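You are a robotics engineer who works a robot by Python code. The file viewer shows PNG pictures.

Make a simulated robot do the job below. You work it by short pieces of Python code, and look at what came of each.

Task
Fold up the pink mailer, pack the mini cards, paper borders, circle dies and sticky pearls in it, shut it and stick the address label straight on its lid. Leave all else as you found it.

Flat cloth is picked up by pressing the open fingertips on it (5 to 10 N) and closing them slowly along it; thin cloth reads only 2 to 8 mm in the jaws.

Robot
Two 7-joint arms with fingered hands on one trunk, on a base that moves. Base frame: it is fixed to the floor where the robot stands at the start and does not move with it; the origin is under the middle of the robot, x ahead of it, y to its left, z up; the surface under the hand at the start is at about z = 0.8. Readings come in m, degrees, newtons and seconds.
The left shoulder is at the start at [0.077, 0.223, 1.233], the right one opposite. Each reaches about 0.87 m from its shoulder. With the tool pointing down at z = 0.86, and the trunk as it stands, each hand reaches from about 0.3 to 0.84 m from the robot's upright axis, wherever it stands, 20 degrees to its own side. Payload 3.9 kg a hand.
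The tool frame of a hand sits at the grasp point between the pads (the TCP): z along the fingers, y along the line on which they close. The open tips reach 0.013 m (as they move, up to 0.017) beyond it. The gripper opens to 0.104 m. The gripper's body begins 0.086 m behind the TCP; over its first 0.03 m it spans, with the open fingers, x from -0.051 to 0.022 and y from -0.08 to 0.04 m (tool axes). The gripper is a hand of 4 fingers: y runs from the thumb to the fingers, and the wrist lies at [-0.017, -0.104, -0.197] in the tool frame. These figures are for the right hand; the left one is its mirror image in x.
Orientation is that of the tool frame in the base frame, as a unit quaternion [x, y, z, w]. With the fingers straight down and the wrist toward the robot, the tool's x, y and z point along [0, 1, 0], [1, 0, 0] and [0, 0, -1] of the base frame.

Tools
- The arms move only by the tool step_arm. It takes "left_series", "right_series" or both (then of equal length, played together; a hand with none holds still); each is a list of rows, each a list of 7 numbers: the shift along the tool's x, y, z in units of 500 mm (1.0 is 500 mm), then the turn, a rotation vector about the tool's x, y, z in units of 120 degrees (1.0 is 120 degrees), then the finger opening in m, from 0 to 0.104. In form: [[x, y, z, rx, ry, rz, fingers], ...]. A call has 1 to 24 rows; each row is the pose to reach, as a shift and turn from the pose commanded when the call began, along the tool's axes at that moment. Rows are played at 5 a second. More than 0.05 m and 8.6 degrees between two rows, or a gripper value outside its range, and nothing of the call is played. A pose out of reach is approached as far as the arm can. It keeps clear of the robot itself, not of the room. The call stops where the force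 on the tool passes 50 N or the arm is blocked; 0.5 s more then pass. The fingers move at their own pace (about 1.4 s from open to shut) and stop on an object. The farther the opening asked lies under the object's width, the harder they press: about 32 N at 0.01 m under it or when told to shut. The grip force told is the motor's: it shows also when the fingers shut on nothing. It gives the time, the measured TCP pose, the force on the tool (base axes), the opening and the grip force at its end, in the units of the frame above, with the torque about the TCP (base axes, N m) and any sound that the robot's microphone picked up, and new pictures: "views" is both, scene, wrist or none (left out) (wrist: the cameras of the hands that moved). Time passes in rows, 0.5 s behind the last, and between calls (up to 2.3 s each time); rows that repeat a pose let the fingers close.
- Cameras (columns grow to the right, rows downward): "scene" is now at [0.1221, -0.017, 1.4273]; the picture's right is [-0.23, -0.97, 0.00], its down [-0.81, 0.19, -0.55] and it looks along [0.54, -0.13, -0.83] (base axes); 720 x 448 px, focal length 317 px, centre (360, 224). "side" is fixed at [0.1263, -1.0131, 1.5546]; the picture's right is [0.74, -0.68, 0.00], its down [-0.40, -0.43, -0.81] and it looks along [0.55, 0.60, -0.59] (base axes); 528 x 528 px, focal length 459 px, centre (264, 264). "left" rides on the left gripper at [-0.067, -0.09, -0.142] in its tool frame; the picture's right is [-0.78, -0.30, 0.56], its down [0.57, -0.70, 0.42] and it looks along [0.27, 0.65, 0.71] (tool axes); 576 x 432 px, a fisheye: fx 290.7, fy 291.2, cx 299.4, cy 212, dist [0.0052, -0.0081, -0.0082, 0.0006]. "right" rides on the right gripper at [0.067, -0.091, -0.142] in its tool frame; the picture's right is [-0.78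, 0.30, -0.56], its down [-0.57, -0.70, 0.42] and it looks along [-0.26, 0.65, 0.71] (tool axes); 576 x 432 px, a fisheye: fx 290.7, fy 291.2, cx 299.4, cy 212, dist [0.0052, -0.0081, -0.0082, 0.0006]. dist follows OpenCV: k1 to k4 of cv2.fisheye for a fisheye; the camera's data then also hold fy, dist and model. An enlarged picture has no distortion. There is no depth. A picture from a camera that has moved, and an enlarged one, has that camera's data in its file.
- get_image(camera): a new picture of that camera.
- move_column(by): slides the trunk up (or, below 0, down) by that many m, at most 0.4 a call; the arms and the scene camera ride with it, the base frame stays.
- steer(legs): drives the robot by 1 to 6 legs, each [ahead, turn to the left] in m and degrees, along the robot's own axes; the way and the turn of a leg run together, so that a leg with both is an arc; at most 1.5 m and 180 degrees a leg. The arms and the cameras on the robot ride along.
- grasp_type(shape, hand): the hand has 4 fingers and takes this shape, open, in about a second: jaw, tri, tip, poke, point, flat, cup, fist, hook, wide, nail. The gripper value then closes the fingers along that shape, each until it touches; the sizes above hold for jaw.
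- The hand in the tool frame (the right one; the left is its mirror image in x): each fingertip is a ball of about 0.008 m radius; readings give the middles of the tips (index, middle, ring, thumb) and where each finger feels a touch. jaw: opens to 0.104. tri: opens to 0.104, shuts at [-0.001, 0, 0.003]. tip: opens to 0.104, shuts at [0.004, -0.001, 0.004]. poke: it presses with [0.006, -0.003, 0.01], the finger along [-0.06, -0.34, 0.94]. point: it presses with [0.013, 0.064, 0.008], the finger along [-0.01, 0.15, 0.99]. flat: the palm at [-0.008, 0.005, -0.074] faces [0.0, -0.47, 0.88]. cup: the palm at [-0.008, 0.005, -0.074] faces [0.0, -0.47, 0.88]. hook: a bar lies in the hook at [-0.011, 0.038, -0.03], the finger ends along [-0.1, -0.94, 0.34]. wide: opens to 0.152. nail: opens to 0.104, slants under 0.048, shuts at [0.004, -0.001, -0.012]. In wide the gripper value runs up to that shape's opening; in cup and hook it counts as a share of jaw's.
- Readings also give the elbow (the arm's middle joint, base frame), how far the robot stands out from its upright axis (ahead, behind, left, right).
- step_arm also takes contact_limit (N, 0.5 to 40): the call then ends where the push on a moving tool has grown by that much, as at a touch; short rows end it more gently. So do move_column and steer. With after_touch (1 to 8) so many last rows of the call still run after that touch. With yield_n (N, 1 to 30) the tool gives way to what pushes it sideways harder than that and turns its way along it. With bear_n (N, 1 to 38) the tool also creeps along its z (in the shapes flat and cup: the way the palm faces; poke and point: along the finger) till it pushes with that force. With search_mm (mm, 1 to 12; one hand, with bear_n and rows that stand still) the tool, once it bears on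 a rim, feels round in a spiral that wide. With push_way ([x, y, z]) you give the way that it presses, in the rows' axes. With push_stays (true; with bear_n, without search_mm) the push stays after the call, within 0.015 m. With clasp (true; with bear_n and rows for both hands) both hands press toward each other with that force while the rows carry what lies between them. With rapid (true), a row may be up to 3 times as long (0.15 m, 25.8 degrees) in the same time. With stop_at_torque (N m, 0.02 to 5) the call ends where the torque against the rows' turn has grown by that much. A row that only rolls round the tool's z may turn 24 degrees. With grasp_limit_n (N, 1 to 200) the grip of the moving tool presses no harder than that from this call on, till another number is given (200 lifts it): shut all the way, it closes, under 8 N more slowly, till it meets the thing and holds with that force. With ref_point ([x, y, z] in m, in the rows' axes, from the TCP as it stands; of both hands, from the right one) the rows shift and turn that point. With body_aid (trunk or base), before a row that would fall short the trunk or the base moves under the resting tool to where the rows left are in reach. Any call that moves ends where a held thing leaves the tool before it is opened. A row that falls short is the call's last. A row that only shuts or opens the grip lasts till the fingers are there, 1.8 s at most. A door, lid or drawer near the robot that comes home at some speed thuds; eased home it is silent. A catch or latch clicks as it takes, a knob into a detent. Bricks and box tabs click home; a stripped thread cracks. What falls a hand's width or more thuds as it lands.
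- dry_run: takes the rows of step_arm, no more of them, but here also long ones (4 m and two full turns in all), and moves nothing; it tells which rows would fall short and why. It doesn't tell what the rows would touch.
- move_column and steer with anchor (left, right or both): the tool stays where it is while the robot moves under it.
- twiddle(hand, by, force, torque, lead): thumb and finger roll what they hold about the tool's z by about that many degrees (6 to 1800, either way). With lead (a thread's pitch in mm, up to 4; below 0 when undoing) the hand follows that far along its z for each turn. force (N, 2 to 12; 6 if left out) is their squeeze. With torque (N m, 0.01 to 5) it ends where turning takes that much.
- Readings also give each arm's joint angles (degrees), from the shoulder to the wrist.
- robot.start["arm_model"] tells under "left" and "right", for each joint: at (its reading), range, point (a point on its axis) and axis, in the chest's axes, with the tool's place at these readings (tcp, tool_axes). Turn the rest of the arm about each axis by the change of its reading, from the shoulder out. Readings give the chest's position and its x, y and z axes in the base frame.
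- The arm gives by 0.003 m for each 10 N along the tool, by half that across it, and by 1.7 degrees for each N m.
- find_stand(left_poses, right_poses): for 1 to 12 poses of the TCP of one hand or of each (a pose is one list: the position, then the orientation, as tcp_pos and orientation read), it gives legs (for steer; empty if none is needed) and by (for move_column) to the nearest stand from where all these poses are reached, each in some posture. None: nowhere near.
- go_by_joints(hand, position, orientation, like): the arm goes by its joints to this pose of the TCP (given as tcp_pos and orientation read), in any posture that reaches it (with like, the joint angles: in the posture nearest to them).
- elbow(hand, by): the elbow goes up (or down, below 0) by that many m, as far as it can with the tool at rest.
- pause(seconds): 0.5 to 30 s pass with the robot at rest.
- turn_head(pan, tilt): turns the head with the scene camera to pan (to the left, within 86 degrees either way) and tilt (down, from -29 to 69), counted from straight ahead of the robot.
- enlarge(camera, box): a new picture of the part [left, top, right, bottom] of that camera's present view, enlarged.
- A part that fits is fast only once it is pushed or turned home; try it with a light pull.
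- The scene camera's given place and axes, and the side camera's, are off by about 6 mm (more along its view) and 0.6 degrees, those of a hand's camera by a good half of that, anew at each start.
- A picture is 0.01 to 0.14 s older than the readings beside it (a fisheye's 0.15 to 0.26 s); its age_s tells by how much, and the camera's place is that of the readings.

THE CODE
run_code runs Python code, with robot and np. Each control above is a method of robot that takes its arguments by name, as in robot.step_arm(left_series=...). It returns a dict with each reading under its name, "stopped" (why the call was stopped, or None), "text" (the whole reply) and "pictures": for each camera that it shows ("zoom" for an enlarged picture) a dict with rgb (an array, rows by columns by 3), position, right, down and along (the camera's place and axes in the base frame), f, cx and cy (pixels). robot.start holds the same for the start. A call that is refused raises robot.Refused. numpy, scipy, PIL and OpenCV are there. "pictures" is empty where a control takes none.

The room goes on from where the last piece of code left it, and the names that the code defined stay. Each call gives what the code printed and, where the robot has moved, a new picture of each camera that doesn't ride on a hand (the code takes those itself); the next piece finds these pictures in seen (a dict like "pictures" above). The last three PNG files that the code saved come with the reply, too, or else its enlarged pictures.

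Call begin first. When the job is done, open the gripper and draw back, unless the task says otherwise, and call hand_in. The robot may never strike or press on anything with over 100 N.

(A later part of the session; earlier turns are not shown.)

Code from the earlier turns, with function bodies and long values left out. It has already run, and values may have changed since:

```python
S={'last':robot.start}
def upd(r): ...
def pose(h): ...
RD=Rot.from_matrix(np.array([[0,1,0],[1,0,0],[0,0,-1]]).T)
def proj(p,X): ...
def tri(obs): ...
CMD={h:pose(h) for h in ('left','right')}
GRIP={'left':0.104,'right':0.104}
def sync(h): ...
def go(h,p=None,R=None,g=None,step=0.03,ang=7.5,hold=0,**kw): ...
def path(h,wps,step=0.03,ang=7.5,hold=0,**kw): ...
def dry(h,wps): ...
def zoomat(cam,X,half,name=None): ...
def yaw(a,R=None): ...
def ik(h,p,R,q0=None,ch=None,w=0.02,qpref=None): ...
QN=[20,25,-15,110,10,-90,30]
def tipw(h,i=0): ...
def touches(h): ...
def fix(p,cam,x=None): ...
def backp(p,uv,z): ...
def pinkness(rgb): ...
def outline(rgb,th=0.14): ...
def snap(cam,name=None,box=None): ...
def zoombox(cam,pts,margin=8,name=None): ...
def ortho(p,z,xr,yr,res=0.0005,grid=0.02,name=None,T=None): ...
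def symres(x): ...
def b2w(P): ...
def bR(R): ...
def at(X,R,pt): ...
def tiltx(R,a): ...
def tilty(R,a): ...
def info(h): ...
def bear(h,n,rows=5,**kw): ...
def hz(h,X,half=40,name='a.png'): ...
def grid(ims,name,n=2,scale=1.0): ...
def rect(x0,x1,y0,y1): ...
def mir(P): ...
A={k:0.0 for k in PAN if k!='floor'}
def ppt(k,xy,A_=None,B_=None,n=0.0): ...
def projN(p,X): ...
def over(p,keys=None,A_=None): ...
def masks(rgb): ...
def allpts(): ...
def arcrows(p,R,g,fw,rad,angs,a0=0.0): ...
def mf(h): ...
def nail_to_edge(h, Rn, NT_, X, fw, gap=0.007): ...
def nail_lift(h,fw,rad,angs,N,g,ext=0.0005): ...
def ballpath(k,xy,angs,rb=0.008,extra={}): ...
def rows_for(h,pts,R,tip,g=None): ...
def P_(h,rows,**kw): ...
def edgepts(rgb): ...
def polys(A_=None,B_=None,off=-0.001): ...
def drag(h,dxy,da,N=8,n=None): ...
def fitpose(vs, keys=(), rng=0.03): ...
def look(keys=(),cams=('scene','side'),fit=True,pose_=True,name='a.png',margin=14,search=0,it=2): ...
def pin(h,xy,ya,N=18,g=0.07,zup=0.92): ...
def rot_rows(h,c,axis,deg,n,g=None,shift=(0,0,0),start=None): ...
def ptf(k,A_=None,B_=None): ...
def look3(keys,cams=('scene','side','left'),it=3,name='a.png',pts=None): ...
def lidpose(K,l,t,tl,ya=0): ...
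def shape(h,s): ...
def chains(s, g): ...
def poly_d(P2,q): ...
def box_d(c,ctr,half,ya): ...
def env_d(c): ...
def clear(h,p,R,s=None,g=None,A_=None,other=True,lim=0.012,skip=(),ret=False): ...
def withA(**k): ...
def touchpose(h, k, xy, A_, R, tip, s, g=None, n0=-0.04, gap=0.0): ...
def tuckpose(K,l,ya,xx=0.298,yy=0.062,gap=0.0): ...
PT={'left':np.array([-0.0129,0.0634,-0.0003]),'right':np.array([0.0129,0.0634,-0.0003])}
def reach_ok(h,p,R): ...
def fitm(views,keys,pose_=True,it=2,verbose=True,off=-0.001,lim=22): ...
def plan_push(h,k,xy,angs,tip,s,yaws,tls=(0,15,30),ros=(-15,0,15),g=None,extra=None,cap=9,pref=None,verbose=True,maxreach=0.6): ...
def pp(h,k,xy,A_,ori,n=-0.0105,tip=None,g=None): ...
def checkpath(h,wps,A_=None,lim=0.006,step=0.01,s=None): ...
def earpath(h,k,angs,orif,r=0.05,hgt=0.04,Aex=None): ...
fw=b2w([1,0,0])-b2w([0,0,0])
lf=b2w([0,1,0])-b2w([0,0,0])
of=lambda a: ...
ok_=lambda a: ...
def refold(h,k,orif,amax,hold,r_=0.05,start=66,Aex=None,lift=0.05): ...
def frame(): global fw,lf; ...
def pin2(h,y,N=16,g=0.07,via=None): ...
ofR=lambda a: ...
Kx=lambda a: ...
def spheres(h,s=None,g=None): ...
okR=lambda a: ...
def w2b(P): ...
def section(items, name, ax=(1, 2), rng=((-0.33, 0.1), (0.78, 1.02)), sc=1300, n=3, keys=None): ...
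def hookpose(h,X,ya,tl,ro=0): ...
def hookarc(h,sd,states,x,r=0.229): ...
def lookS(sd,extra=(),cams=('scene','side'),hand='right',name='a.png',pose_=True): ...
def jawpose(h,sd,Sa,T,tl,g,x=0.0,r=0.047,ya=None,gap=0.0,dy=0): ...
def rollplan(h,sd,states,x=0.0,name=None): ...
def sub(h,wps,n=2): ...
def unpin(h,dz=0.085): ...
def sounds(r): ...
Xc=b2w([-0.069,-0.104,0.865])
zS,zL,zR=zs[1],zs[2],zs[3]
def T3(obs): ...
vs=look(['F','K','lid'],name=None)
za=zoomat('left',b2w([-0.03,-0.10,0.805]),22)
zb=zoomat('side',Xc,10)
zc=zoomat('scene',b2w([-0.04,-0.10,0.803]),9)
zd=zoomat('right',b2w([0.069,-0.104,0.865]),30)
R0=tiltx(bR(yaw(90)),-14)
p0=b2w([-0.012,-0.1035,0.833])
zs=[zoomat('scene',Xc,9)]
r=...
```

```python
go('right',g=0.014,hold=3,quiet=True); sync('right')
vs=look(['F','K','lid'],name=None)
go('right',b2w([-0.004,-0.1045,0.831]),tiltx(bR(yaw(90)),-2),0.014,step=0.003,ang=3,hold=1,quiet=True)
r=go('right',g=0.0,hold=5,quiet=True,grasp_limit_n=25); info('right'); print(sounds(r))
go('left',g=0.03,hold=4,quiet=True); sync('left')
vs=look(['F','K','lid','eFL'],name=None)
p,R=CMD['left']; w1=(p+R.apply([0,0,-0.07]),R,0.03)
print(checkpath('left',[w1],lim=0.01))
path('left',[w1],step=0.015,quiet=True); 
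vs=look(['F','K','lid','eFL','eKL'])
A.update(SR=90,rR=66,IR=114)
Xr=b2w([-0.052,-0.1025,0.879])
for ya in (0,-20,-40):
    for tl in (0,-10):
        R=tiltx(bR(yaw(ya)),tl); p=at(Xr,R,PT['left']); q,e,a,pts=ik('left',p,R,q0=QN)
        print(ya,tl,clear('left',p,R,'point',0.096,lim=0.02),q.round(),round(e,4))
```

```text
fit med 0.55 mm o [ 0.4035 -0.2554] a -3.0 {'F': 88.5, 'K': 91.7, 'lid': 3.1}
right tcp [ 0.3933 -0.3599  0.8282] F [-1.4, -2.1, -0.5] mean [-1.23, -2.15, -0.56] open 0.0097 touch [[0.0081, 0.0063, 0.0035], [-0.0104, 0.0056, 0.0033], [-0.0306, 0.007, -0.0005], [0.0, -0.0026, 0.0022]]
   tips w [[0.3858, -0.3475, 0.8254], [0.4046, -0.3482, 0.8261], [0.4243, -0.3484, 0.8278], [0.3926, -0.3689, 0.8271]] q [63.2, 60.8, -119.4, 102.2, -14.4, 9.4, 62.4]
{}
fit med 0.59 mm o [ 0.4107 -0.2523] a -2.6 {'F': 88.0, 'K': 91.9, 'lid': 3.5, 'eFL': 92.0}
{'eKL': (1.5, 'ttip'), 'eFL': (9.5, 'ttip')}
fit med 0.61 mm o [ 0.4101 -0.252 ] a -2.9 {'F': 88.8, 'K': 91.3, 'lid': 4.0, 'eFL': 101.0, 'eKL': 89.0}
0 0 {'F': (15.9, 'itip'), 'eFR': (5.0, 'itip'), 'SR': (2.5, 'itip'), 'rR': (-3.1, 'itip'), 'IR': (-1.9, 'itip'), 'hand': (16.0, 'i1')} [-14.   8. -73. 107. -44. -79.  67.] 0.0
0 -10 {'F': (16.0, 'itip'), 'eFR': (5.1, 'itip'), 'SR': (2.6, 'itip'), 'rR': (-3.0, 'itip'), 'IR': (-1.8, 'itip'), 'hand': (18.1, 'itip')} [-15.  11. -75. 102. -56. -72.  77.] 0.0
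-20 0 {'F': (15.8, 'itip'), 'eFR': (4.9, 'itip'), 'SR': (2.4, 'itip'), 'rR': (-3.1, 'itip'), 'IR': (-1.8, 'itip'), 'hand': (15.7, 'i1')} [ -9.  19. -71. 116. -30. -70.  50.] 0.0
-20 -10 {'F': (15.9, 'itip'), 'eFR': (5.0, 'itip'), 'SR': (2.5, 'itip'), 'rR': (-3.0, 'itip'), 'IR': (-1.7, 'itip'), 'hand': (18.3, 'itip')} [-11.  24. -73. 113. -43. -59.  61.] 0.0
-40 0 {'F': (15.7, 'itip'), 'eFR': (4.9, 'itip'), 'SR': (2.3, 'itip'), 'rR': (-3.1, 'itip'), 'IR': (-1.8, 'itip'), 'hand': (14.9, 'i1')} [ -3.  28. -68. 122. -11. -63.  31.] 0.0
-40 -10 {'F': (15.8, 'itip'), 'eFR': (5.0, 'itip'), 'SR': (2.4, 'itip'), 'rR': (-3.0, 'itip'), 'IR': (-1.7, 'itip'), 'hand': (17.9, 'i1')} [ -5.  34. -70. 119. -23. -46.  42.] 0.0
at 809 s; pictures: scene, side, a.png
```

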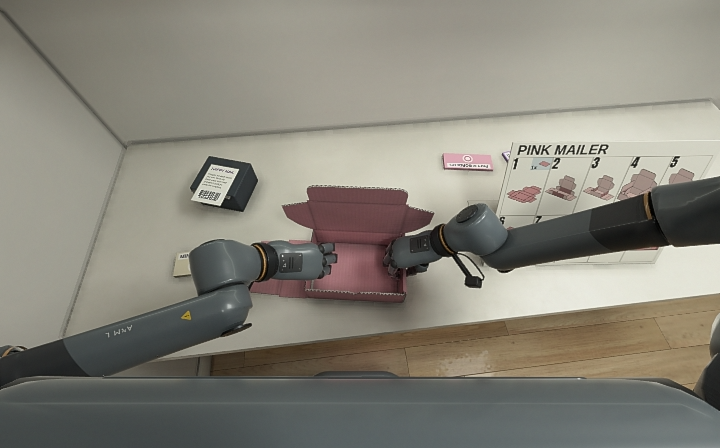

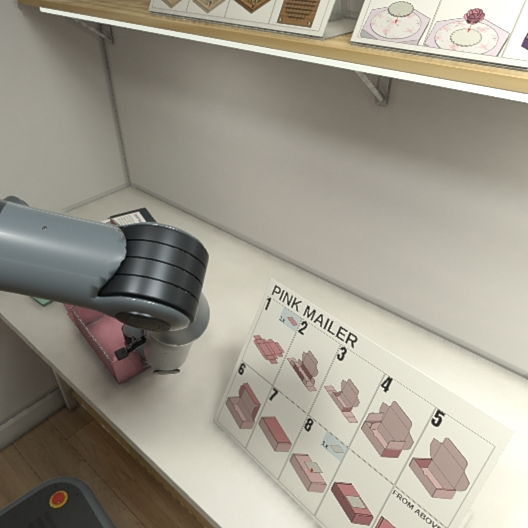

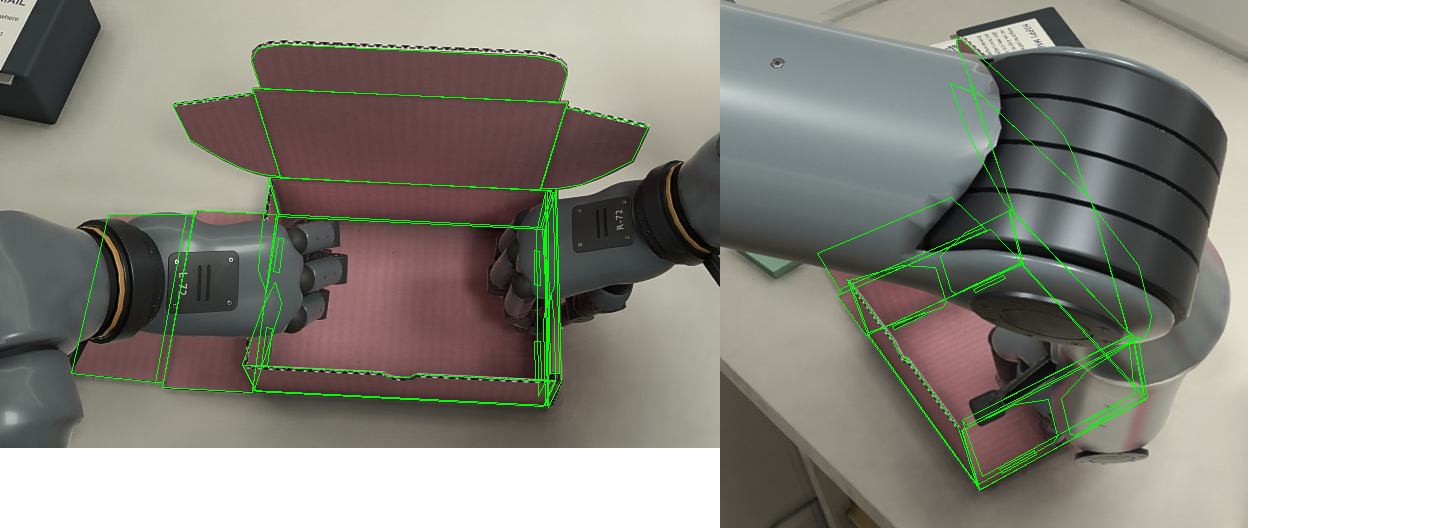

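```python
A.update(eFL=90,eKL=89)
Rp=tiltx(bR(yaw(-30)),-10)
p,R=CMD['left']
mid=(at(b2w([-0.05,0.04,0.94]),Rp,PT['left']),Rp,0.03)
print(checkpath('left',[mid],lim=0.02), clear('left',mid[0],mid[1],'jaw',0.104,lim=0.03))
path('left',[mid],step=0.02,quiet=True); shape('left','point'); sync('left')
Xr=b2w([-0.054,-0.1025,0.892])
wps=[(at(Xr+[0,0,0.015],Rp,PT['left']),Rp,GRIP['left']),(at(Xr,Rp,PT['left']),Rp,GRIP['left'])]
print(checkpath('left',wps,lim=0.02))
path('left',wps,step=0.015,hold=2); info('left')
print(w2b(tipw('left',0)))
Xc=b2w([-0.069,-0.104,0.865])
vs=look(['F','K'],name=None)
print(w2b(tipw('left',0)),[w2b(tipw('right',i)).round(4) for i in range(4)])
grid([zoomat('scene',Xc,14)['rgb'],zoomat('left',Xc,40)['rgb'],zoomat('right',Xc,50)['rgb'],zoomat('side',Xc,20)['rgb']],'a.png')
```

```text
{} {}
left point 0.0 [[-0.0131, 0.0662, -0.0015], [0.0106, -0.0079, -0.0508], [0.0294, -0.0108, -0.0545], [-0.0214, 0.0331, -0.0267]]
{'hand': (13.2, 'i2'), 'rR': (10.0, 'itip'), 'IR': (11.2, 'itip'), 'eFR': (17.8, 'itip'), 'SR': (14.4, 'itip')}
t 816.0 stopped: None
  left p [0.3059, -0.3083, 0.8813] q [0.875, 0.477, 0.043, 0.076] F [-0.3, -0.3, -0.1] open 0.0 grip 0.0
left tcp [ 0.3059 -0.3083  0.8813] F [-0.3, -0.3, -0.1] mean [0.17, 0.24, -0.02] open 0.0 touch None
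   tips w [[0.3512, -0.353, 0.8925], [0.2967, -0.2902, 0.9347], [0.3057, -0.2722, 0.9393], [0.3172, -0.3378, 0.9122]] q [-32.0, 12.0, -58.3, 118.0, -33.8, -44.4, 21.2]
[-0.0538 -0.1038  0.8925]
fit med 0.79 mm o [ 0.4121 -0.2532] a -3.4 {'F': 88.2, 'K': 91.5}
[-0.0548 -0.1032  0.8925] [array([-0.0194, -0.094 ,  0.8258]), array([-0.0005, -0.0936,  0.8265]), array([ 0.0189, -0.0934,  0.8294]), array([-0.0103, -0.114 ,  0.8262])]
at 816 s; pictures: scene, side, a.png
```

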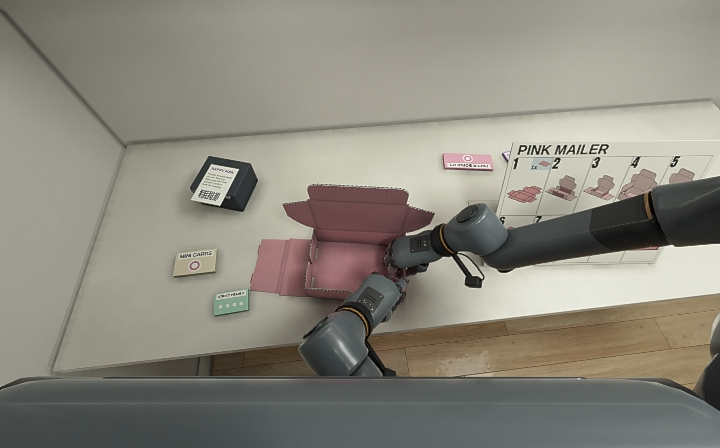

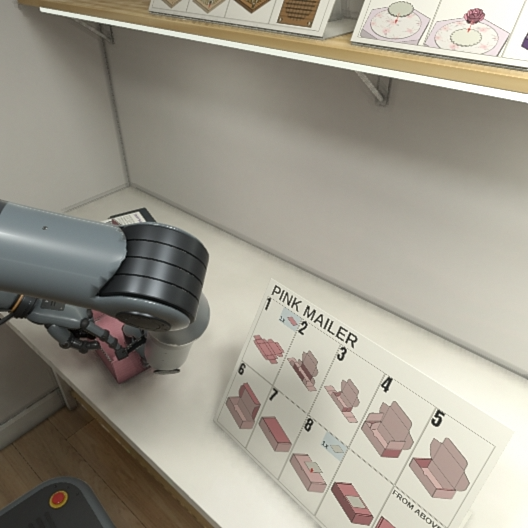

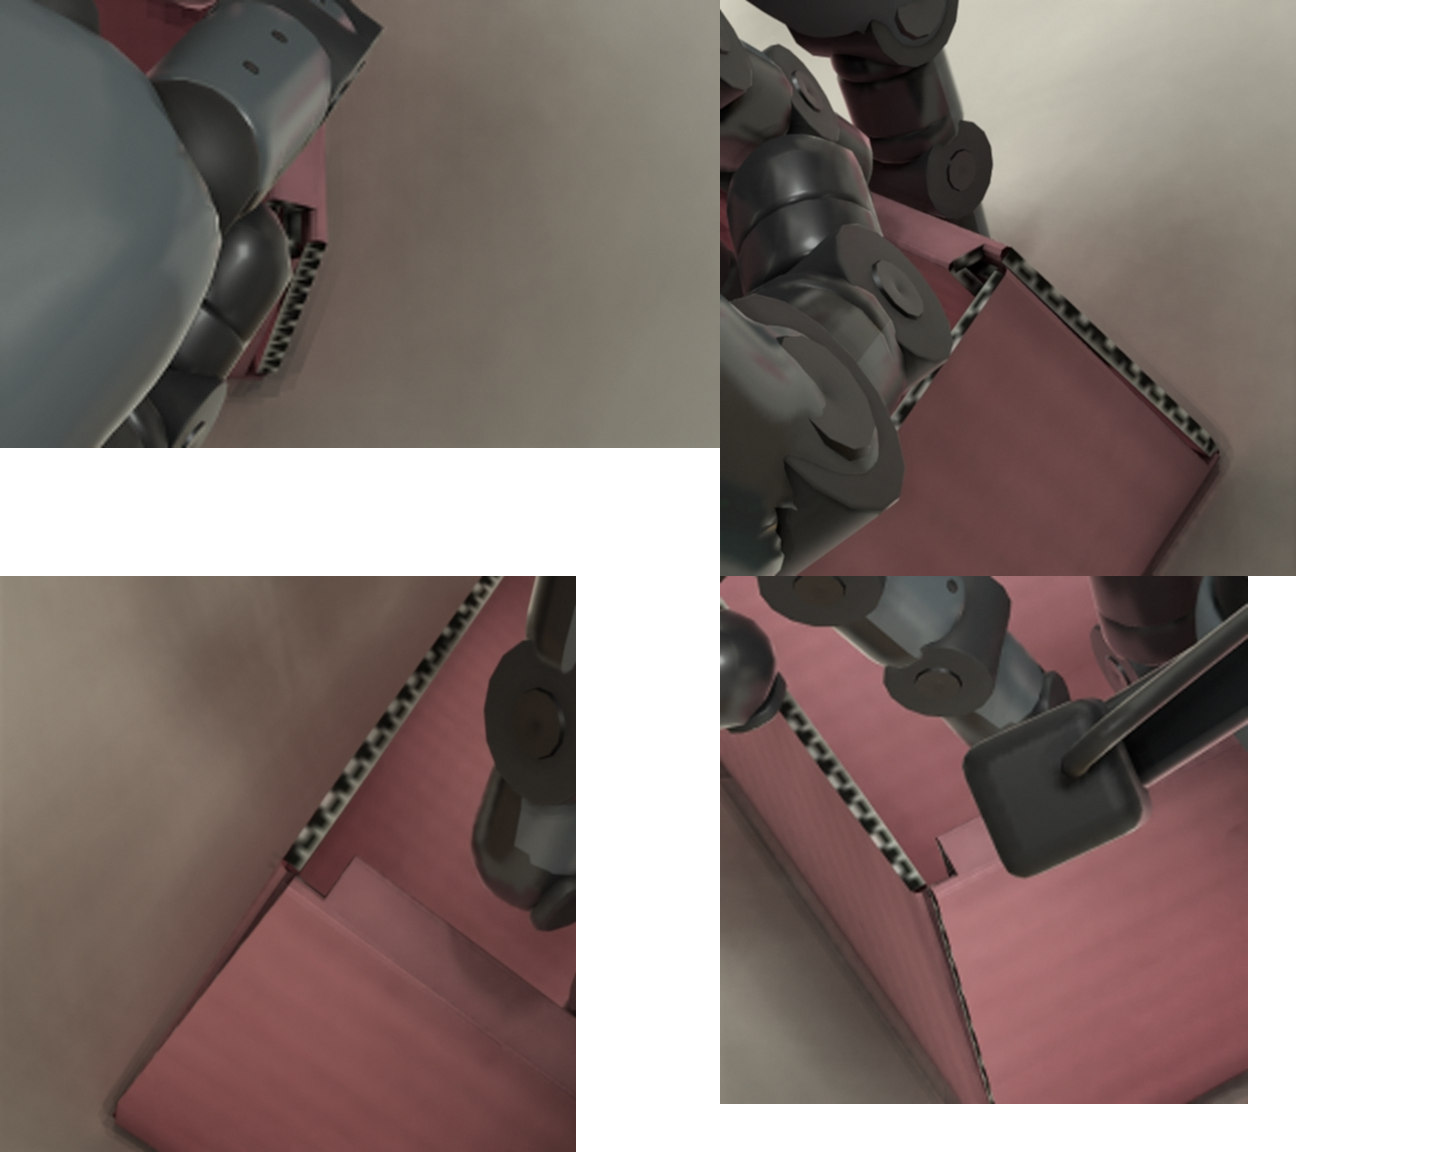

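```python
frame()
r=go('right',g=0.0,hold=3,quiet=True,grasp_limit_n=8); info('right'); print(r['right_grip_force'])
sync('left'); p,R=CMD['left']
go('left',p+lf*0.0022,hold=1,quiet=True)
zs=[zoomat('left',Xc,14)]
p,R=CMD['left']
r=go('left',p-[0,0,0.018],step=0.002,contact_limit=3,quiet=True); info('left'); print(w2b(tipw('left',0)))
pw=[float(x) for x in CMD['left'][1].inv().apply([0,0,-1])]
for n in (10,18,26):
    r=bear('left',n,rows=8,push_way=pw,quiet=True); info('left'); print(n,sounds(r),r['stopped'],w2b(tipw('left',0)),r['right_opening'],r['right_contact_force']); zs.append(zoomat('left',Xc,14))
    if sounds(r) or r['stopped']: break
grid([z['rgb'] for z in zs],'a.png')
```

```text
right tcp [ 0.3948 -0.3581  0.8286] F [0.0, -0.6, -0.2] mean [0.08, -0.08, -0.4] open 0.0094 touch [[0.0083, 0.0056, 0.0031], [-0.0108, 0.0066, 0.003], [-0.0303, 0.0044, -0.0002], [0.0004, -0.0026, 0.0027]]
   tips w [[0.3871, -0.3454, 0.8254], [0.4062, -0.3465, 0.8265], [0.4263, -0.3469, 0.8276], [0.3943, -0.3682, 0.8271]] q [63.3, 60.8, -119.4, 102.3, -14.4, 9.2, 62.5]
7.9
left tcp [ 0.305  -0.3056  0.8646] F [-0.7, 0.5, 2.5] mean None open 0.0 touch [[-0.0167, 0.0642, 0.005], None, None, None]
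   tips w [[0.3504, -0.3501, 0.876], [0.2957, -0.2873, 0.9179], [0.3046, -0.2693, 0.9225], [0.3163, -0.335, 0.8956]] q [-32.2, 12.2, -57.0, 115.3, -34.1, -41.1, 22.3]
[-0.0558 -0.1004  0.876 ]
left tcp [ 0.3056 -0.3069  0.8619] F [-1.6, 2.6, 9.7] mean [-2.21, 2.27, 7.57] open 0.0 touch [[-0.0147, 0.0691, 0.0041], None, None, None]
   tips w [[0.3522, -0.3522, 0.8763], [0.2953, -0.2878, 0.9147], [0.3042, -0.2697, 0.9192], [0.3164, -0.3358, 0.8935]] q [-32.7, 12.3, -56.6, 114.3, -35.0, -38.5, 23.2]
10 {} None [-0.0539 -0.1024  0.8763] 0.0083 [0.9, -1.9, -1.7]
left tcp [ 0.3069 -0.3056  0.8574] F [-2.7, 2.2, 16.6] mean [-3.41, 2.83, 15.46] open 0.0962 touch [[-0.0145, 0.0695, 0.0028], None, None, None]
   tips w [[0.3524, -0.3494, 0.8727], [0.296, -0.2856, 0.9098], [0.3048, -0.2675, 0.9141], [0.3172, -0.334, 0.8896]] q [-32.9, 12.4, -56.0, 113.4, -35.7, -36.0, 24.1]
18 {'heard': 'click, click'} None [-0.0539 -0.0995  0.8727] 0.0091 [1.3, -2.0, -2.1]
at 824 s; pictures: scene, side, a.png
```

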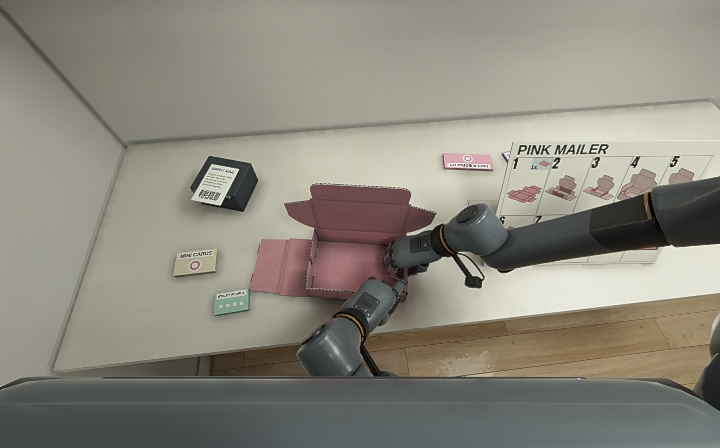

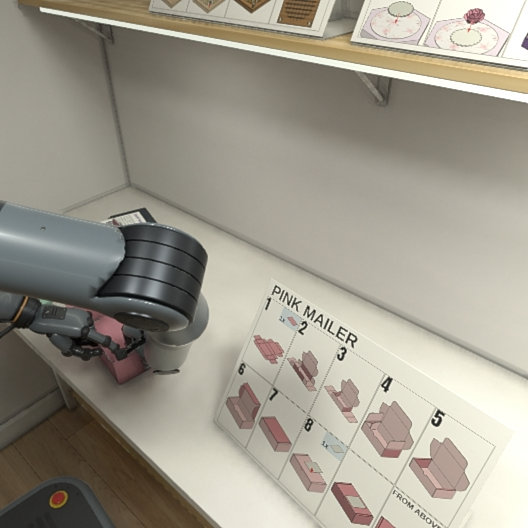

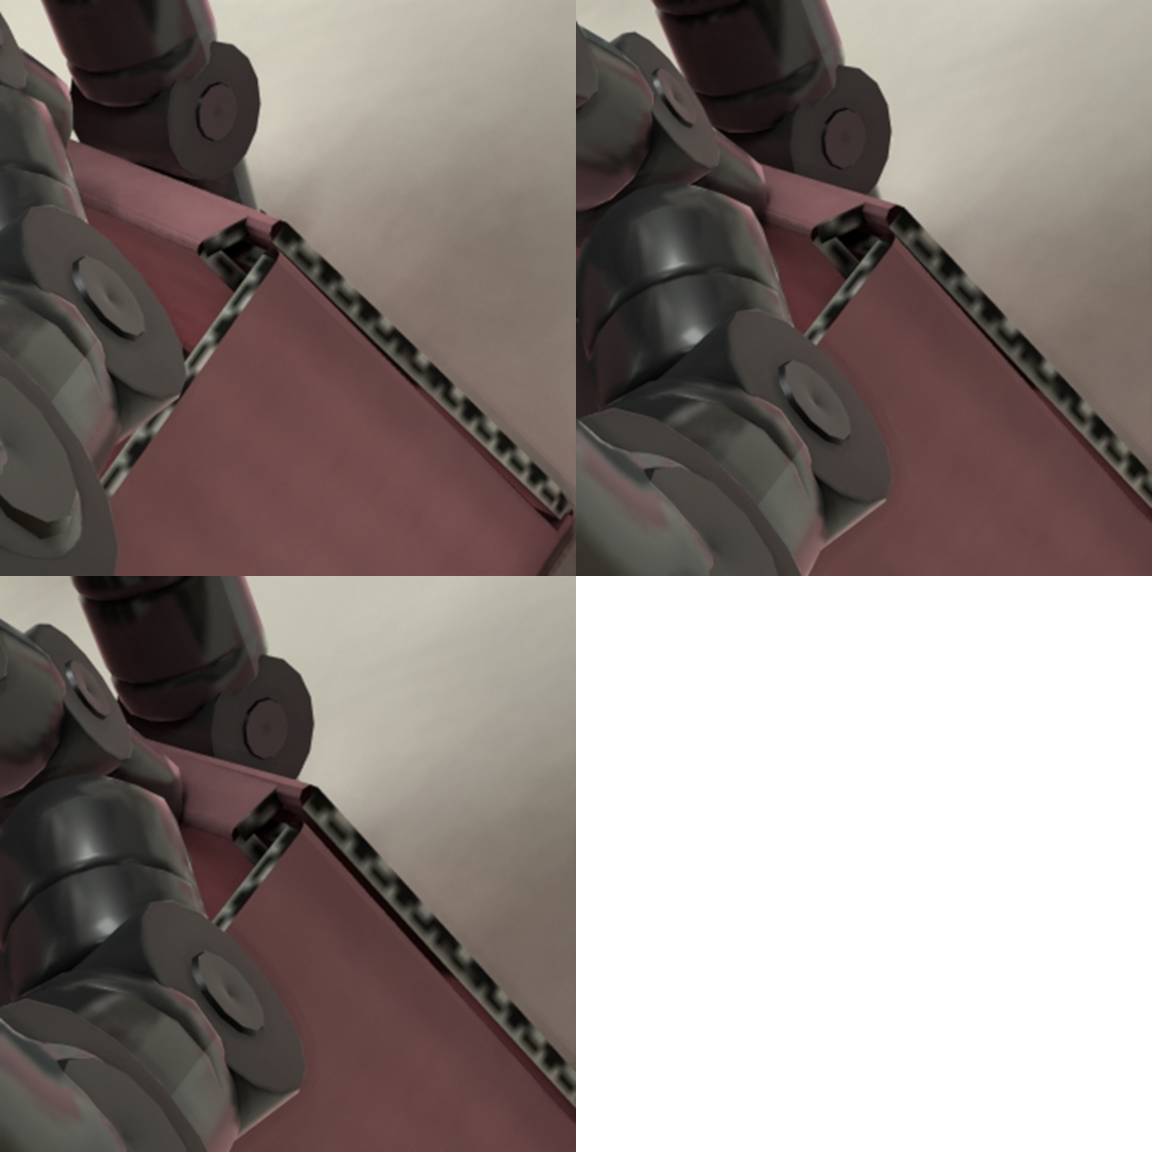

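```python
r=bear('left',22,rows=6,push_way=pw,quiet=True); info('left'); print(sounds(r))
zs=[zoomat('left',Xc,14)]
p,R=CMD['left']; r=go('left',p+[0,0,0.025],step=0.006,hold=1,quiet=True); print(sounds(r)); sync('left')
r=go('right',g=0.035,hold=4,quiet=True); info('right'); print(sounds(r))
zs.append(zoomat('left',Xc,14))
p,R=CMD['left']; go('left',p+[-0.01,0.10,0.03],step=0.02,quiet=True)
sync('right'); p,R=CMD['right']
go('right',p+[-0.005,0,0.065],step=0.012,quiet=True); info('right')
zs.append(zoombox('left',[b2w([x,y,z]) for x in(-0.08,0.08) for y in(-0.12,-0.08) for z in (0.8,0.88)],4))
zs.append(zoomat('scene',b2w([-0.04,-0.10,0.82]),14))
grid([z['rgb'] for z in zs],'a.png')
```

```text
left tcp [ 0.307  -0.3061  0.8572] F [-5.6, 3.7, 22.6] mean [-4.09, 3.11, 20.16] open 0.0 touch [[-0.0148, 0.0696, 0.0041], None, None, None]
   tips w [[0.3522, -0.3502, 0.8725], [0.2954, -0.2857, 0.9093], [0.3041, -0.2675, 0.9135], [0.3168, -0.3343, 0.8898]] q [-33.2, 12.4, -55.7, 112.8, -36.1, -34.4, 24.5]
{}
{}
right tcp [ 0.3946 -0.3603  0.83  ] F [-0.2, 0.5, -0.5] mean [-0.05, -0.06, -0.05] open 0.0342 touch None
   tips w [[0.3863, -0.3351, 0.8272], [0.4072, -0.3366, 0.8281], [0.4276, -0.3376, 0.8293], [0.3926, -0.3866, 0.8268]] q [63.3, 60.9, -119.4, 102.4, -14.4, 9.2, 62.5]
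{}
right tcp [ 0.3895 -0.3598  0.8948] F [-0.1, -0.1, 0.3] mean None open 0.0342 touch None
   tips w [[0.3811, -0.3346, 0.892], [0.4021, -0.3361, 0.8929], [0.4225, -0.337, 0.8941], [0.3876, -0.3861, 0.8916]] q [76.4, 67.5, -126.9, 113.5, -15.8, 8.7, 68.3]
at 833 s; pictures: scene, side, a.png
```

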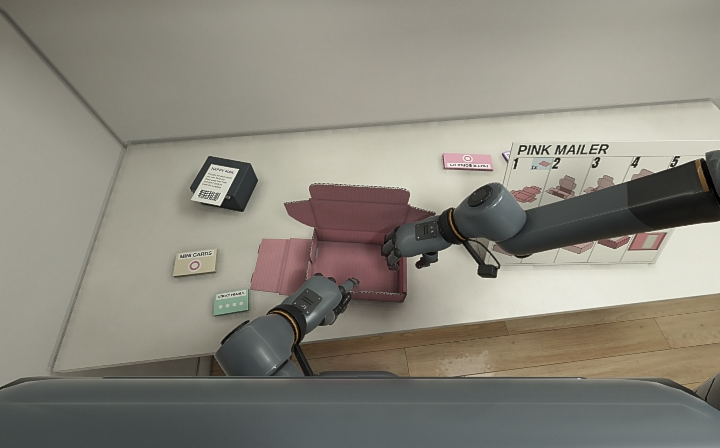

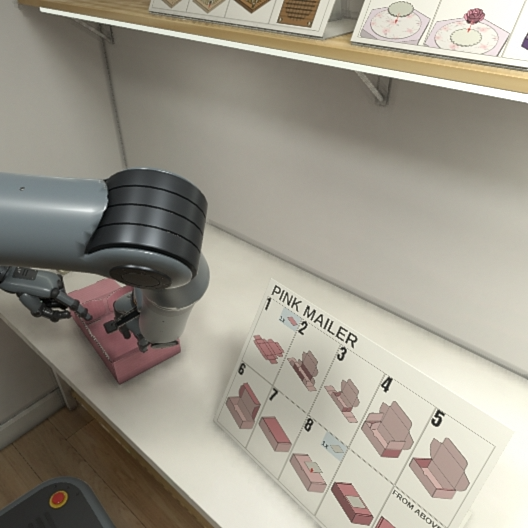

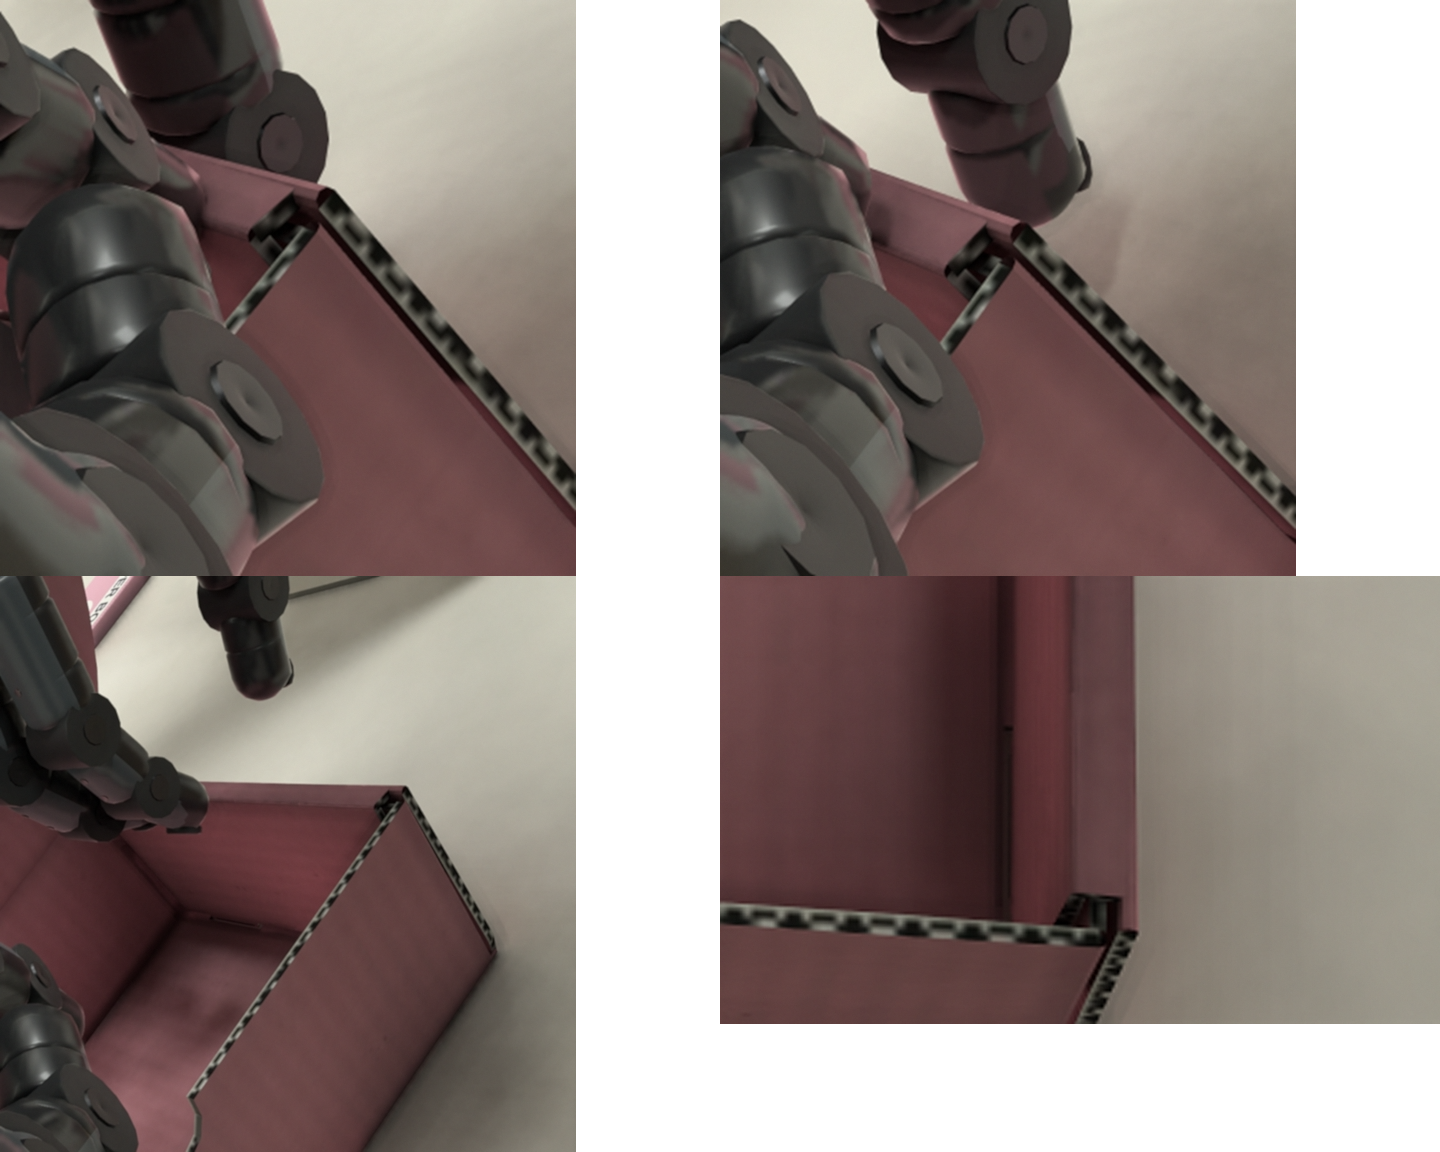

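```python
A.update(SR=90,rR=90,IR=90,eFR=90,eKR=90)
Rp2=tiltx(bR(yaw(-55)),-35)
sync('left')
wl=[(at(b2w([-0.02,0.10,0.99]),Rp2,PT['left']),Rp2,GRIP['left'])]
print(checkpath('left',wl,lim=0.02),dry('left',wl))
path('left',wl,step=0.025,quiet=True); info('left')
vs=look(['F','K','lid','dL','dR','tuck'],name=None)
Rg=tiltx(bR(RD),6)
wr=[(b2w([-0.04,-0.10,0.92]),tiltx(bR(yaw(60)),-10),0.07),(b2w([-0.06,-0.07,0.915]),tiltx(bR(yaw(25)),-5),0.07),(b2w([-0.071,-0.035,0.905]),Rg,0.07)]
print(checkpath('right',wr,lim=0.02),dry('right',wr))
path('right',wr,step=0.02,hold=1); info('right'); print(S['last']['right_elbow'])
vs=look(['F','K','lid','eFL','eKL'])
```

```text
{} every row is in reach
left fingertips at the last pose, as now bent (base frame): [[0.398, -0.151, 0.988], [0.372, -0.062, 0.994], [0.385, -0.048, 0.996], [0.371, -0.118, 0.991]]
left tcp [ 0.3834 -0.1008  0.9532] F [-0.3, -0.1, -0.2] mean None open 0.0 touch None
   tips w [[0.3994, -0.1515, 0.9884], [0.3723, -0.0626, 0.9942], [0.3873, -0.0488, 0.9974], [0.3728, -0.1191, 0.992]] q [-14.2, 78.4, -44.0, 126.0, 16.4, 17.3, 19.7]
fit med 0.51 mm o [ 0.4123 -0.2543] a -3.9 {'F': 88.7, 'K': 92.0, 'lid': 2.9, 'dL': -0.4, 'dR': 3.2, 'tuck': 0.2}
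{} every row is in reach
right fingertips at the last pose, as now bent (base frame): [[0.365, -0.276, 0.899], [0.364, -0.296, 0.899], [0.362, -0.317, 0.901], [0.314, -0.282, 0.905]]
t 837.8 stopped: None
  right p [0.3403, -0.2846, 0.9048] q [0.73, 0.681, -0.036, -0.04] F [-0.4, -0.6, -0.2] open 0.0697 grip 0.1
right tcp [ 0.3403 -0.2846  0.9048] F [-0.4, -0.6, -0.2] mean None open 0.0697 touch None
   tips w [[0.3832, -0.2757, 0.8963], [0.381, -0.2986, 0.8967], [0.3788, -0.3204, 0.8997], [0.2969, -0.2825, 0.9067]] q [27.6, 43.4, -87.1, 130.9, -2.0, -91.9, 99.2]
[0.218, -0.641, 1.1257]
fit med 0.66 mm o [ 0.4127 -0.2548] a -3.7 {'F': 88.4, 'K': 91.0, 'lid': 4.8, 'eFL': 89.4, 'eKL': 89.4}
at 838 s; pictures: scene, side, a.png
```

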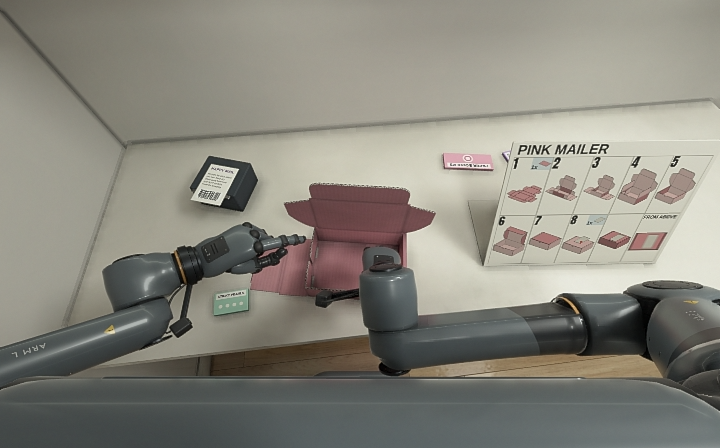

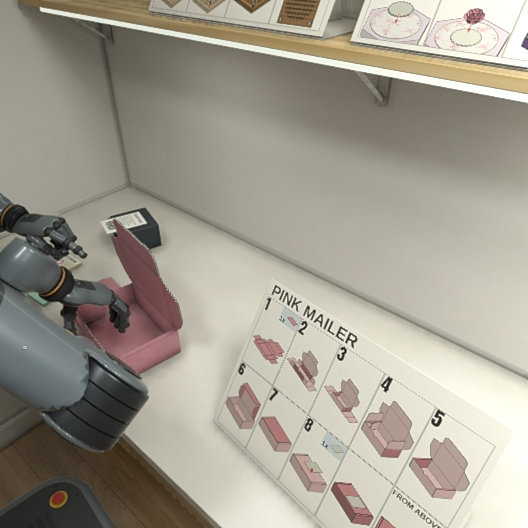

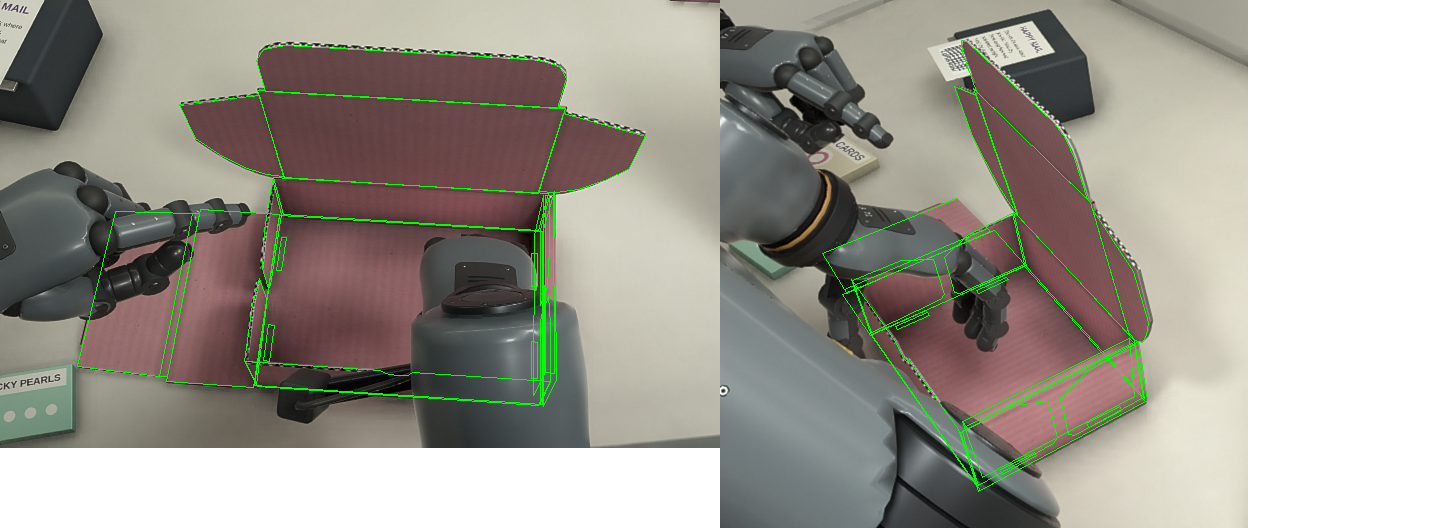

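```python
sync('right'); pin2('right',-0.035,N=16)
vs=look(['F','K','lid'],name=None)
ori=(-40,-50,0)
WL=[pp('left','lid',(0.255,0.07),withA(lid=a,K=90),ori,n=0.009) for a in (14,4,-4,-12,-19)]
for w,a in zip(WL,(4,4,-4,-12,-19)): print(w[0].round(3),clear('left',w[0],w[1],A_=withA(lid=a,K=90),lim=0.02))
print(checkpath('left',WL[:1],lim=0.02),dry('left',WL))
path('left',WL[:1],step=0.015,hold=1,quiet=True)
r=path('left',WL[1:],step=0.006,hold=3,contact_limit=4); info('left'); print(sounds(r))
A['lid']=-17; vs=look(['F','K','lid'],name='b.png')
upd(robot.pause(seconds=4))
r=path('left',WL[2::-1],step=0.012,hold=2,quiet=True); print(sounds(r))
A['lid']=-6; vs=look(['F','K','lid','dL'])
```

```text
pin path {}
right tcp [ 0.3399 -0.2835  0.818 ] F [-0.9, -2.1, 15.3] mean [-0.54, -2.37, 14.17] open 0.0684 touch [[0.0146, 0.0467, 0.0121], [-0.0106, 0.0419, 0.0124], None, None]
   tips w [[0.3834, -0.2758, 0.81], [0.3806, -0.2979, 0.8115], [0.3784, -0.3194, 0.8141], [0.2949, -0.2798, 0.8191]] q [24.7, 39.6, -92.1, 115.1, -9.6, -80.7, 104.3]
fit med 0.69 mm o [ 0.4127 -0.2546] a -3.7 {'F': 88.2, 'K': 90.8, 'lid': 5.2}
[ 0.431 -0.15   0.932] {}
[ 0.451 -0.151  0.937] {'lid': (0.6, 'itip'), 'tuck': (9.9, 'i2'), 'dL': (9.1, 'r1')}
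[ 0.468 -0.152  0.938] {'lid': (0.6, 'itip'), 'tuck': (11.8, 'i2'), 'dL': (8.2, 'r1')}
[ 0.484 -0.153  0.937] {'lid': (0.7, 'itip'), 'tuck': (12.7, 'i2'), 'dL': (7.2, 'r1')}
[ 0.498 -0.154  0.934] {'lid': (0.7, 'itip'), 'tuck': (13.2, 'itip'), 'dL': (6.2, 'r1')}
{'lid': (16.2, 'itip')} every row is in reach
left fingertips at the last pose, as now bent (base frame): [[0.518, -0.191, 0.981], [0.471, -0.112, 0.964], [0.48, -0.095, 0.965], [0.484, -0.166, 0.973]]
t 849.4 stopped: None
  left p [0.4982, -0.153, 0.9337] q [0.834, 0.354, 0.167, 0.388] F [-0.7, -0.7, 0.1] open 0.0959 grip 0.1
left tcp [ 0.4982 -0.153   0.9337] F [-0.7, -0.7, 0.1] mean [-0.98, -0.2, 0.35] open 0.0959 touch [[-0.0097, 0.0696, 0.0061], None, None, None]
   tips w [[0.5174, -0.1892, 0.9818], [0.4709, -0.1125, 0.9634], [0.4814, -0.0949, 0.9655], [0.485, -0.1663, 0.9737]] q [-7.5, 45.0, -41.0, 107.3, 18.9, 15.9, 8.8]
{}
fit med 0.74 mm o [ 0.4127 -0.2548] a -3.6 {'F': 88.2, 'K': 85.0, 'lid': -9.7}
{}
fit med 0.82 mm o [ 0.4129 -0.2545] a -3.8 {'F': 88.1, 'K': 84.4, 'lid': -1.0, 'dL': 0.9}
at 855 s; pictures: scene, side, b.png, a.png
```

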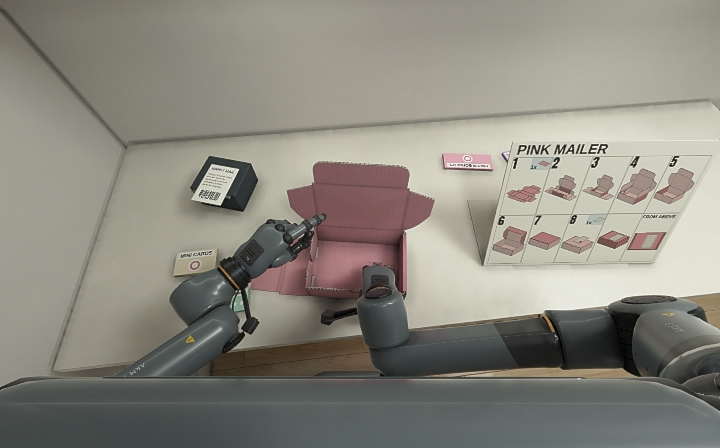

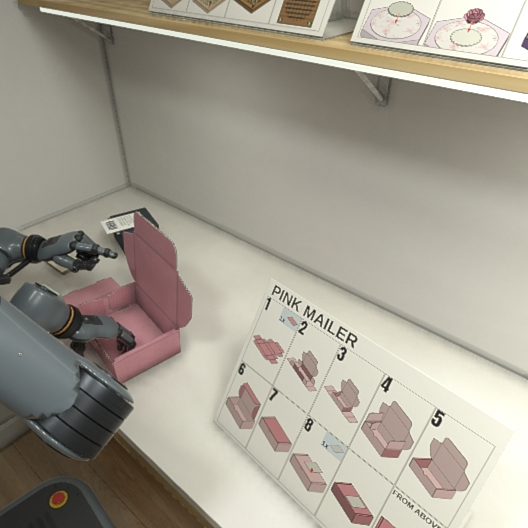

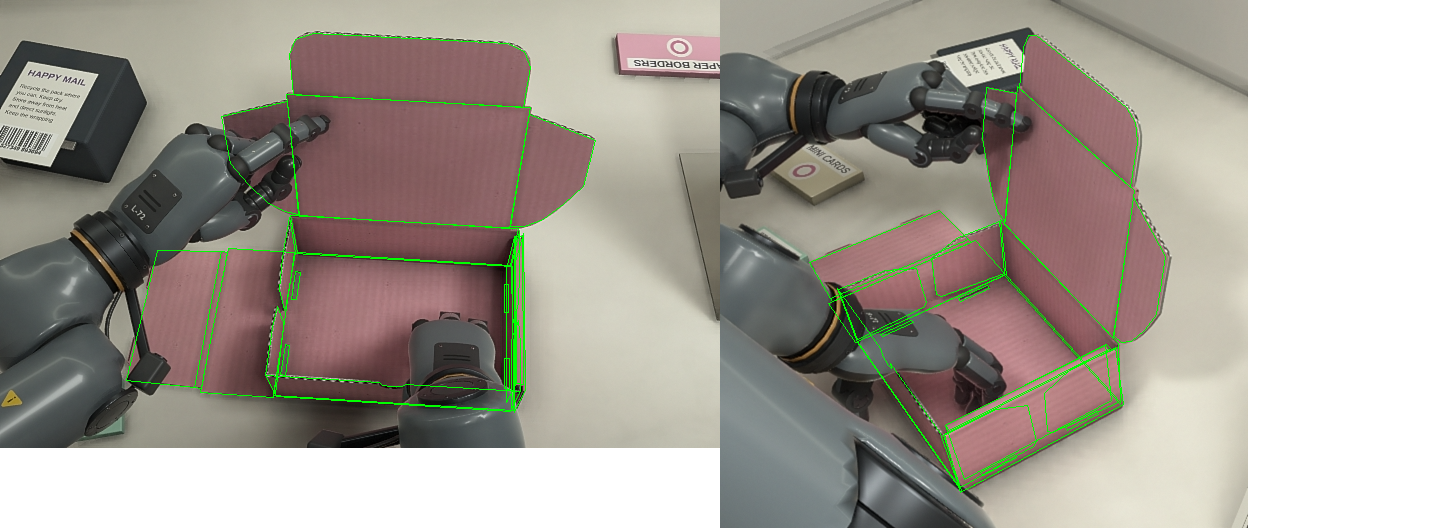

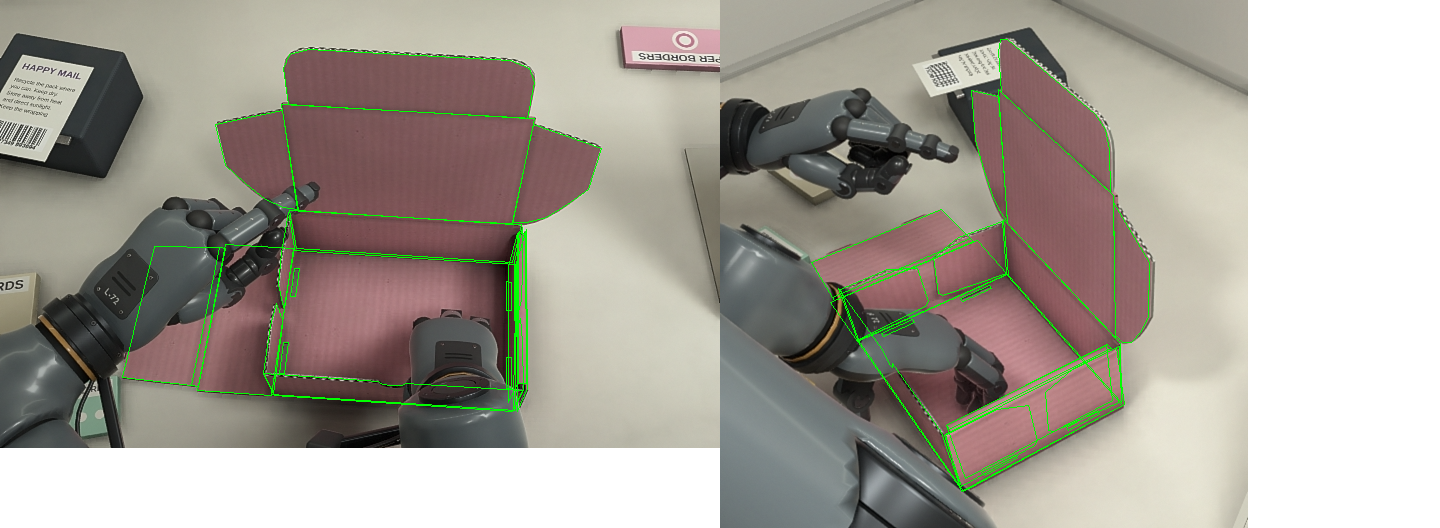

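```python
p,R=CMD['left']
Re=tilty(bR(yaw(-90)),25)
Xe=ppt('eKL',(0.0715+0.036,0.105+0.049),n=-0.00125)
w0=(Xe+Re.apply([0,0,-0.085])+[-0.015,0,0],Re,GRIP['left'])
print(checkpath('left',[w0],lim=0.02),clear('left',w0[0],w0[1],'jaw',0.104,lim=0.03),dry('left',[w0]))
path('left',[w0],step=0.02,quiet=True); shape('left','jaw'); go('left',g=0.036,hold=4,quiet=True); sync('left'); info('left')
vs=look(['F','K','lid','dL','eKL'],name=None)
grid([zoomat('scene',b2w([0.05,-0.104,0.865]),14)['rgb'],zoomat('side',b2w([0.0,-0.104,0.865]),45)['rgb'],over(vs[0]),zoomat('left',b2w([0.04,-0.10,0.83]),40)['rgb']],'a.png')
```

```text
{} {} every row is in reach
left fingertips at the last pose, as now bent (base frame): [[0.379, -0.208, 0.914], [0.382, -0.138, 0.975], [0.397, -0.136, 0.988], [0.365, -0.174, 0.935]]
left jaw 0.0909 [[-0.0125, 0.0586, 0.0034], [0.0117, 0.05, 0.0037], [0.0348, 0.0523, 0.0025], [-0.0022, -0.0535, 0.0035]]
left tcp [ 0.3949 -0.1457  0.9198] F [-0.2, 0.0, 0.5] mean [-0.16, -0.15, -0.2] open 0.037 touch None
   tips w [[0.3869, -0.1705, 0.9116], [0.4051, -0.1721, 0.9206], [0.4218, -0.1734, 0.9335], [0.3972, -0.12, 0.9179]] q [37.9, 77.7, -89.7, 132.8, 15.2, -18.4, -1.5]
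fit med 0.83 mm o [ 0.4124 -0.2546] a -3.7 {'F': 88.5, 'K': 84.1, 'lid': -0.6, 'dL': 0.6, 'eKL': 91.0}
at 861 s; pictures: scene, side, a.png
```

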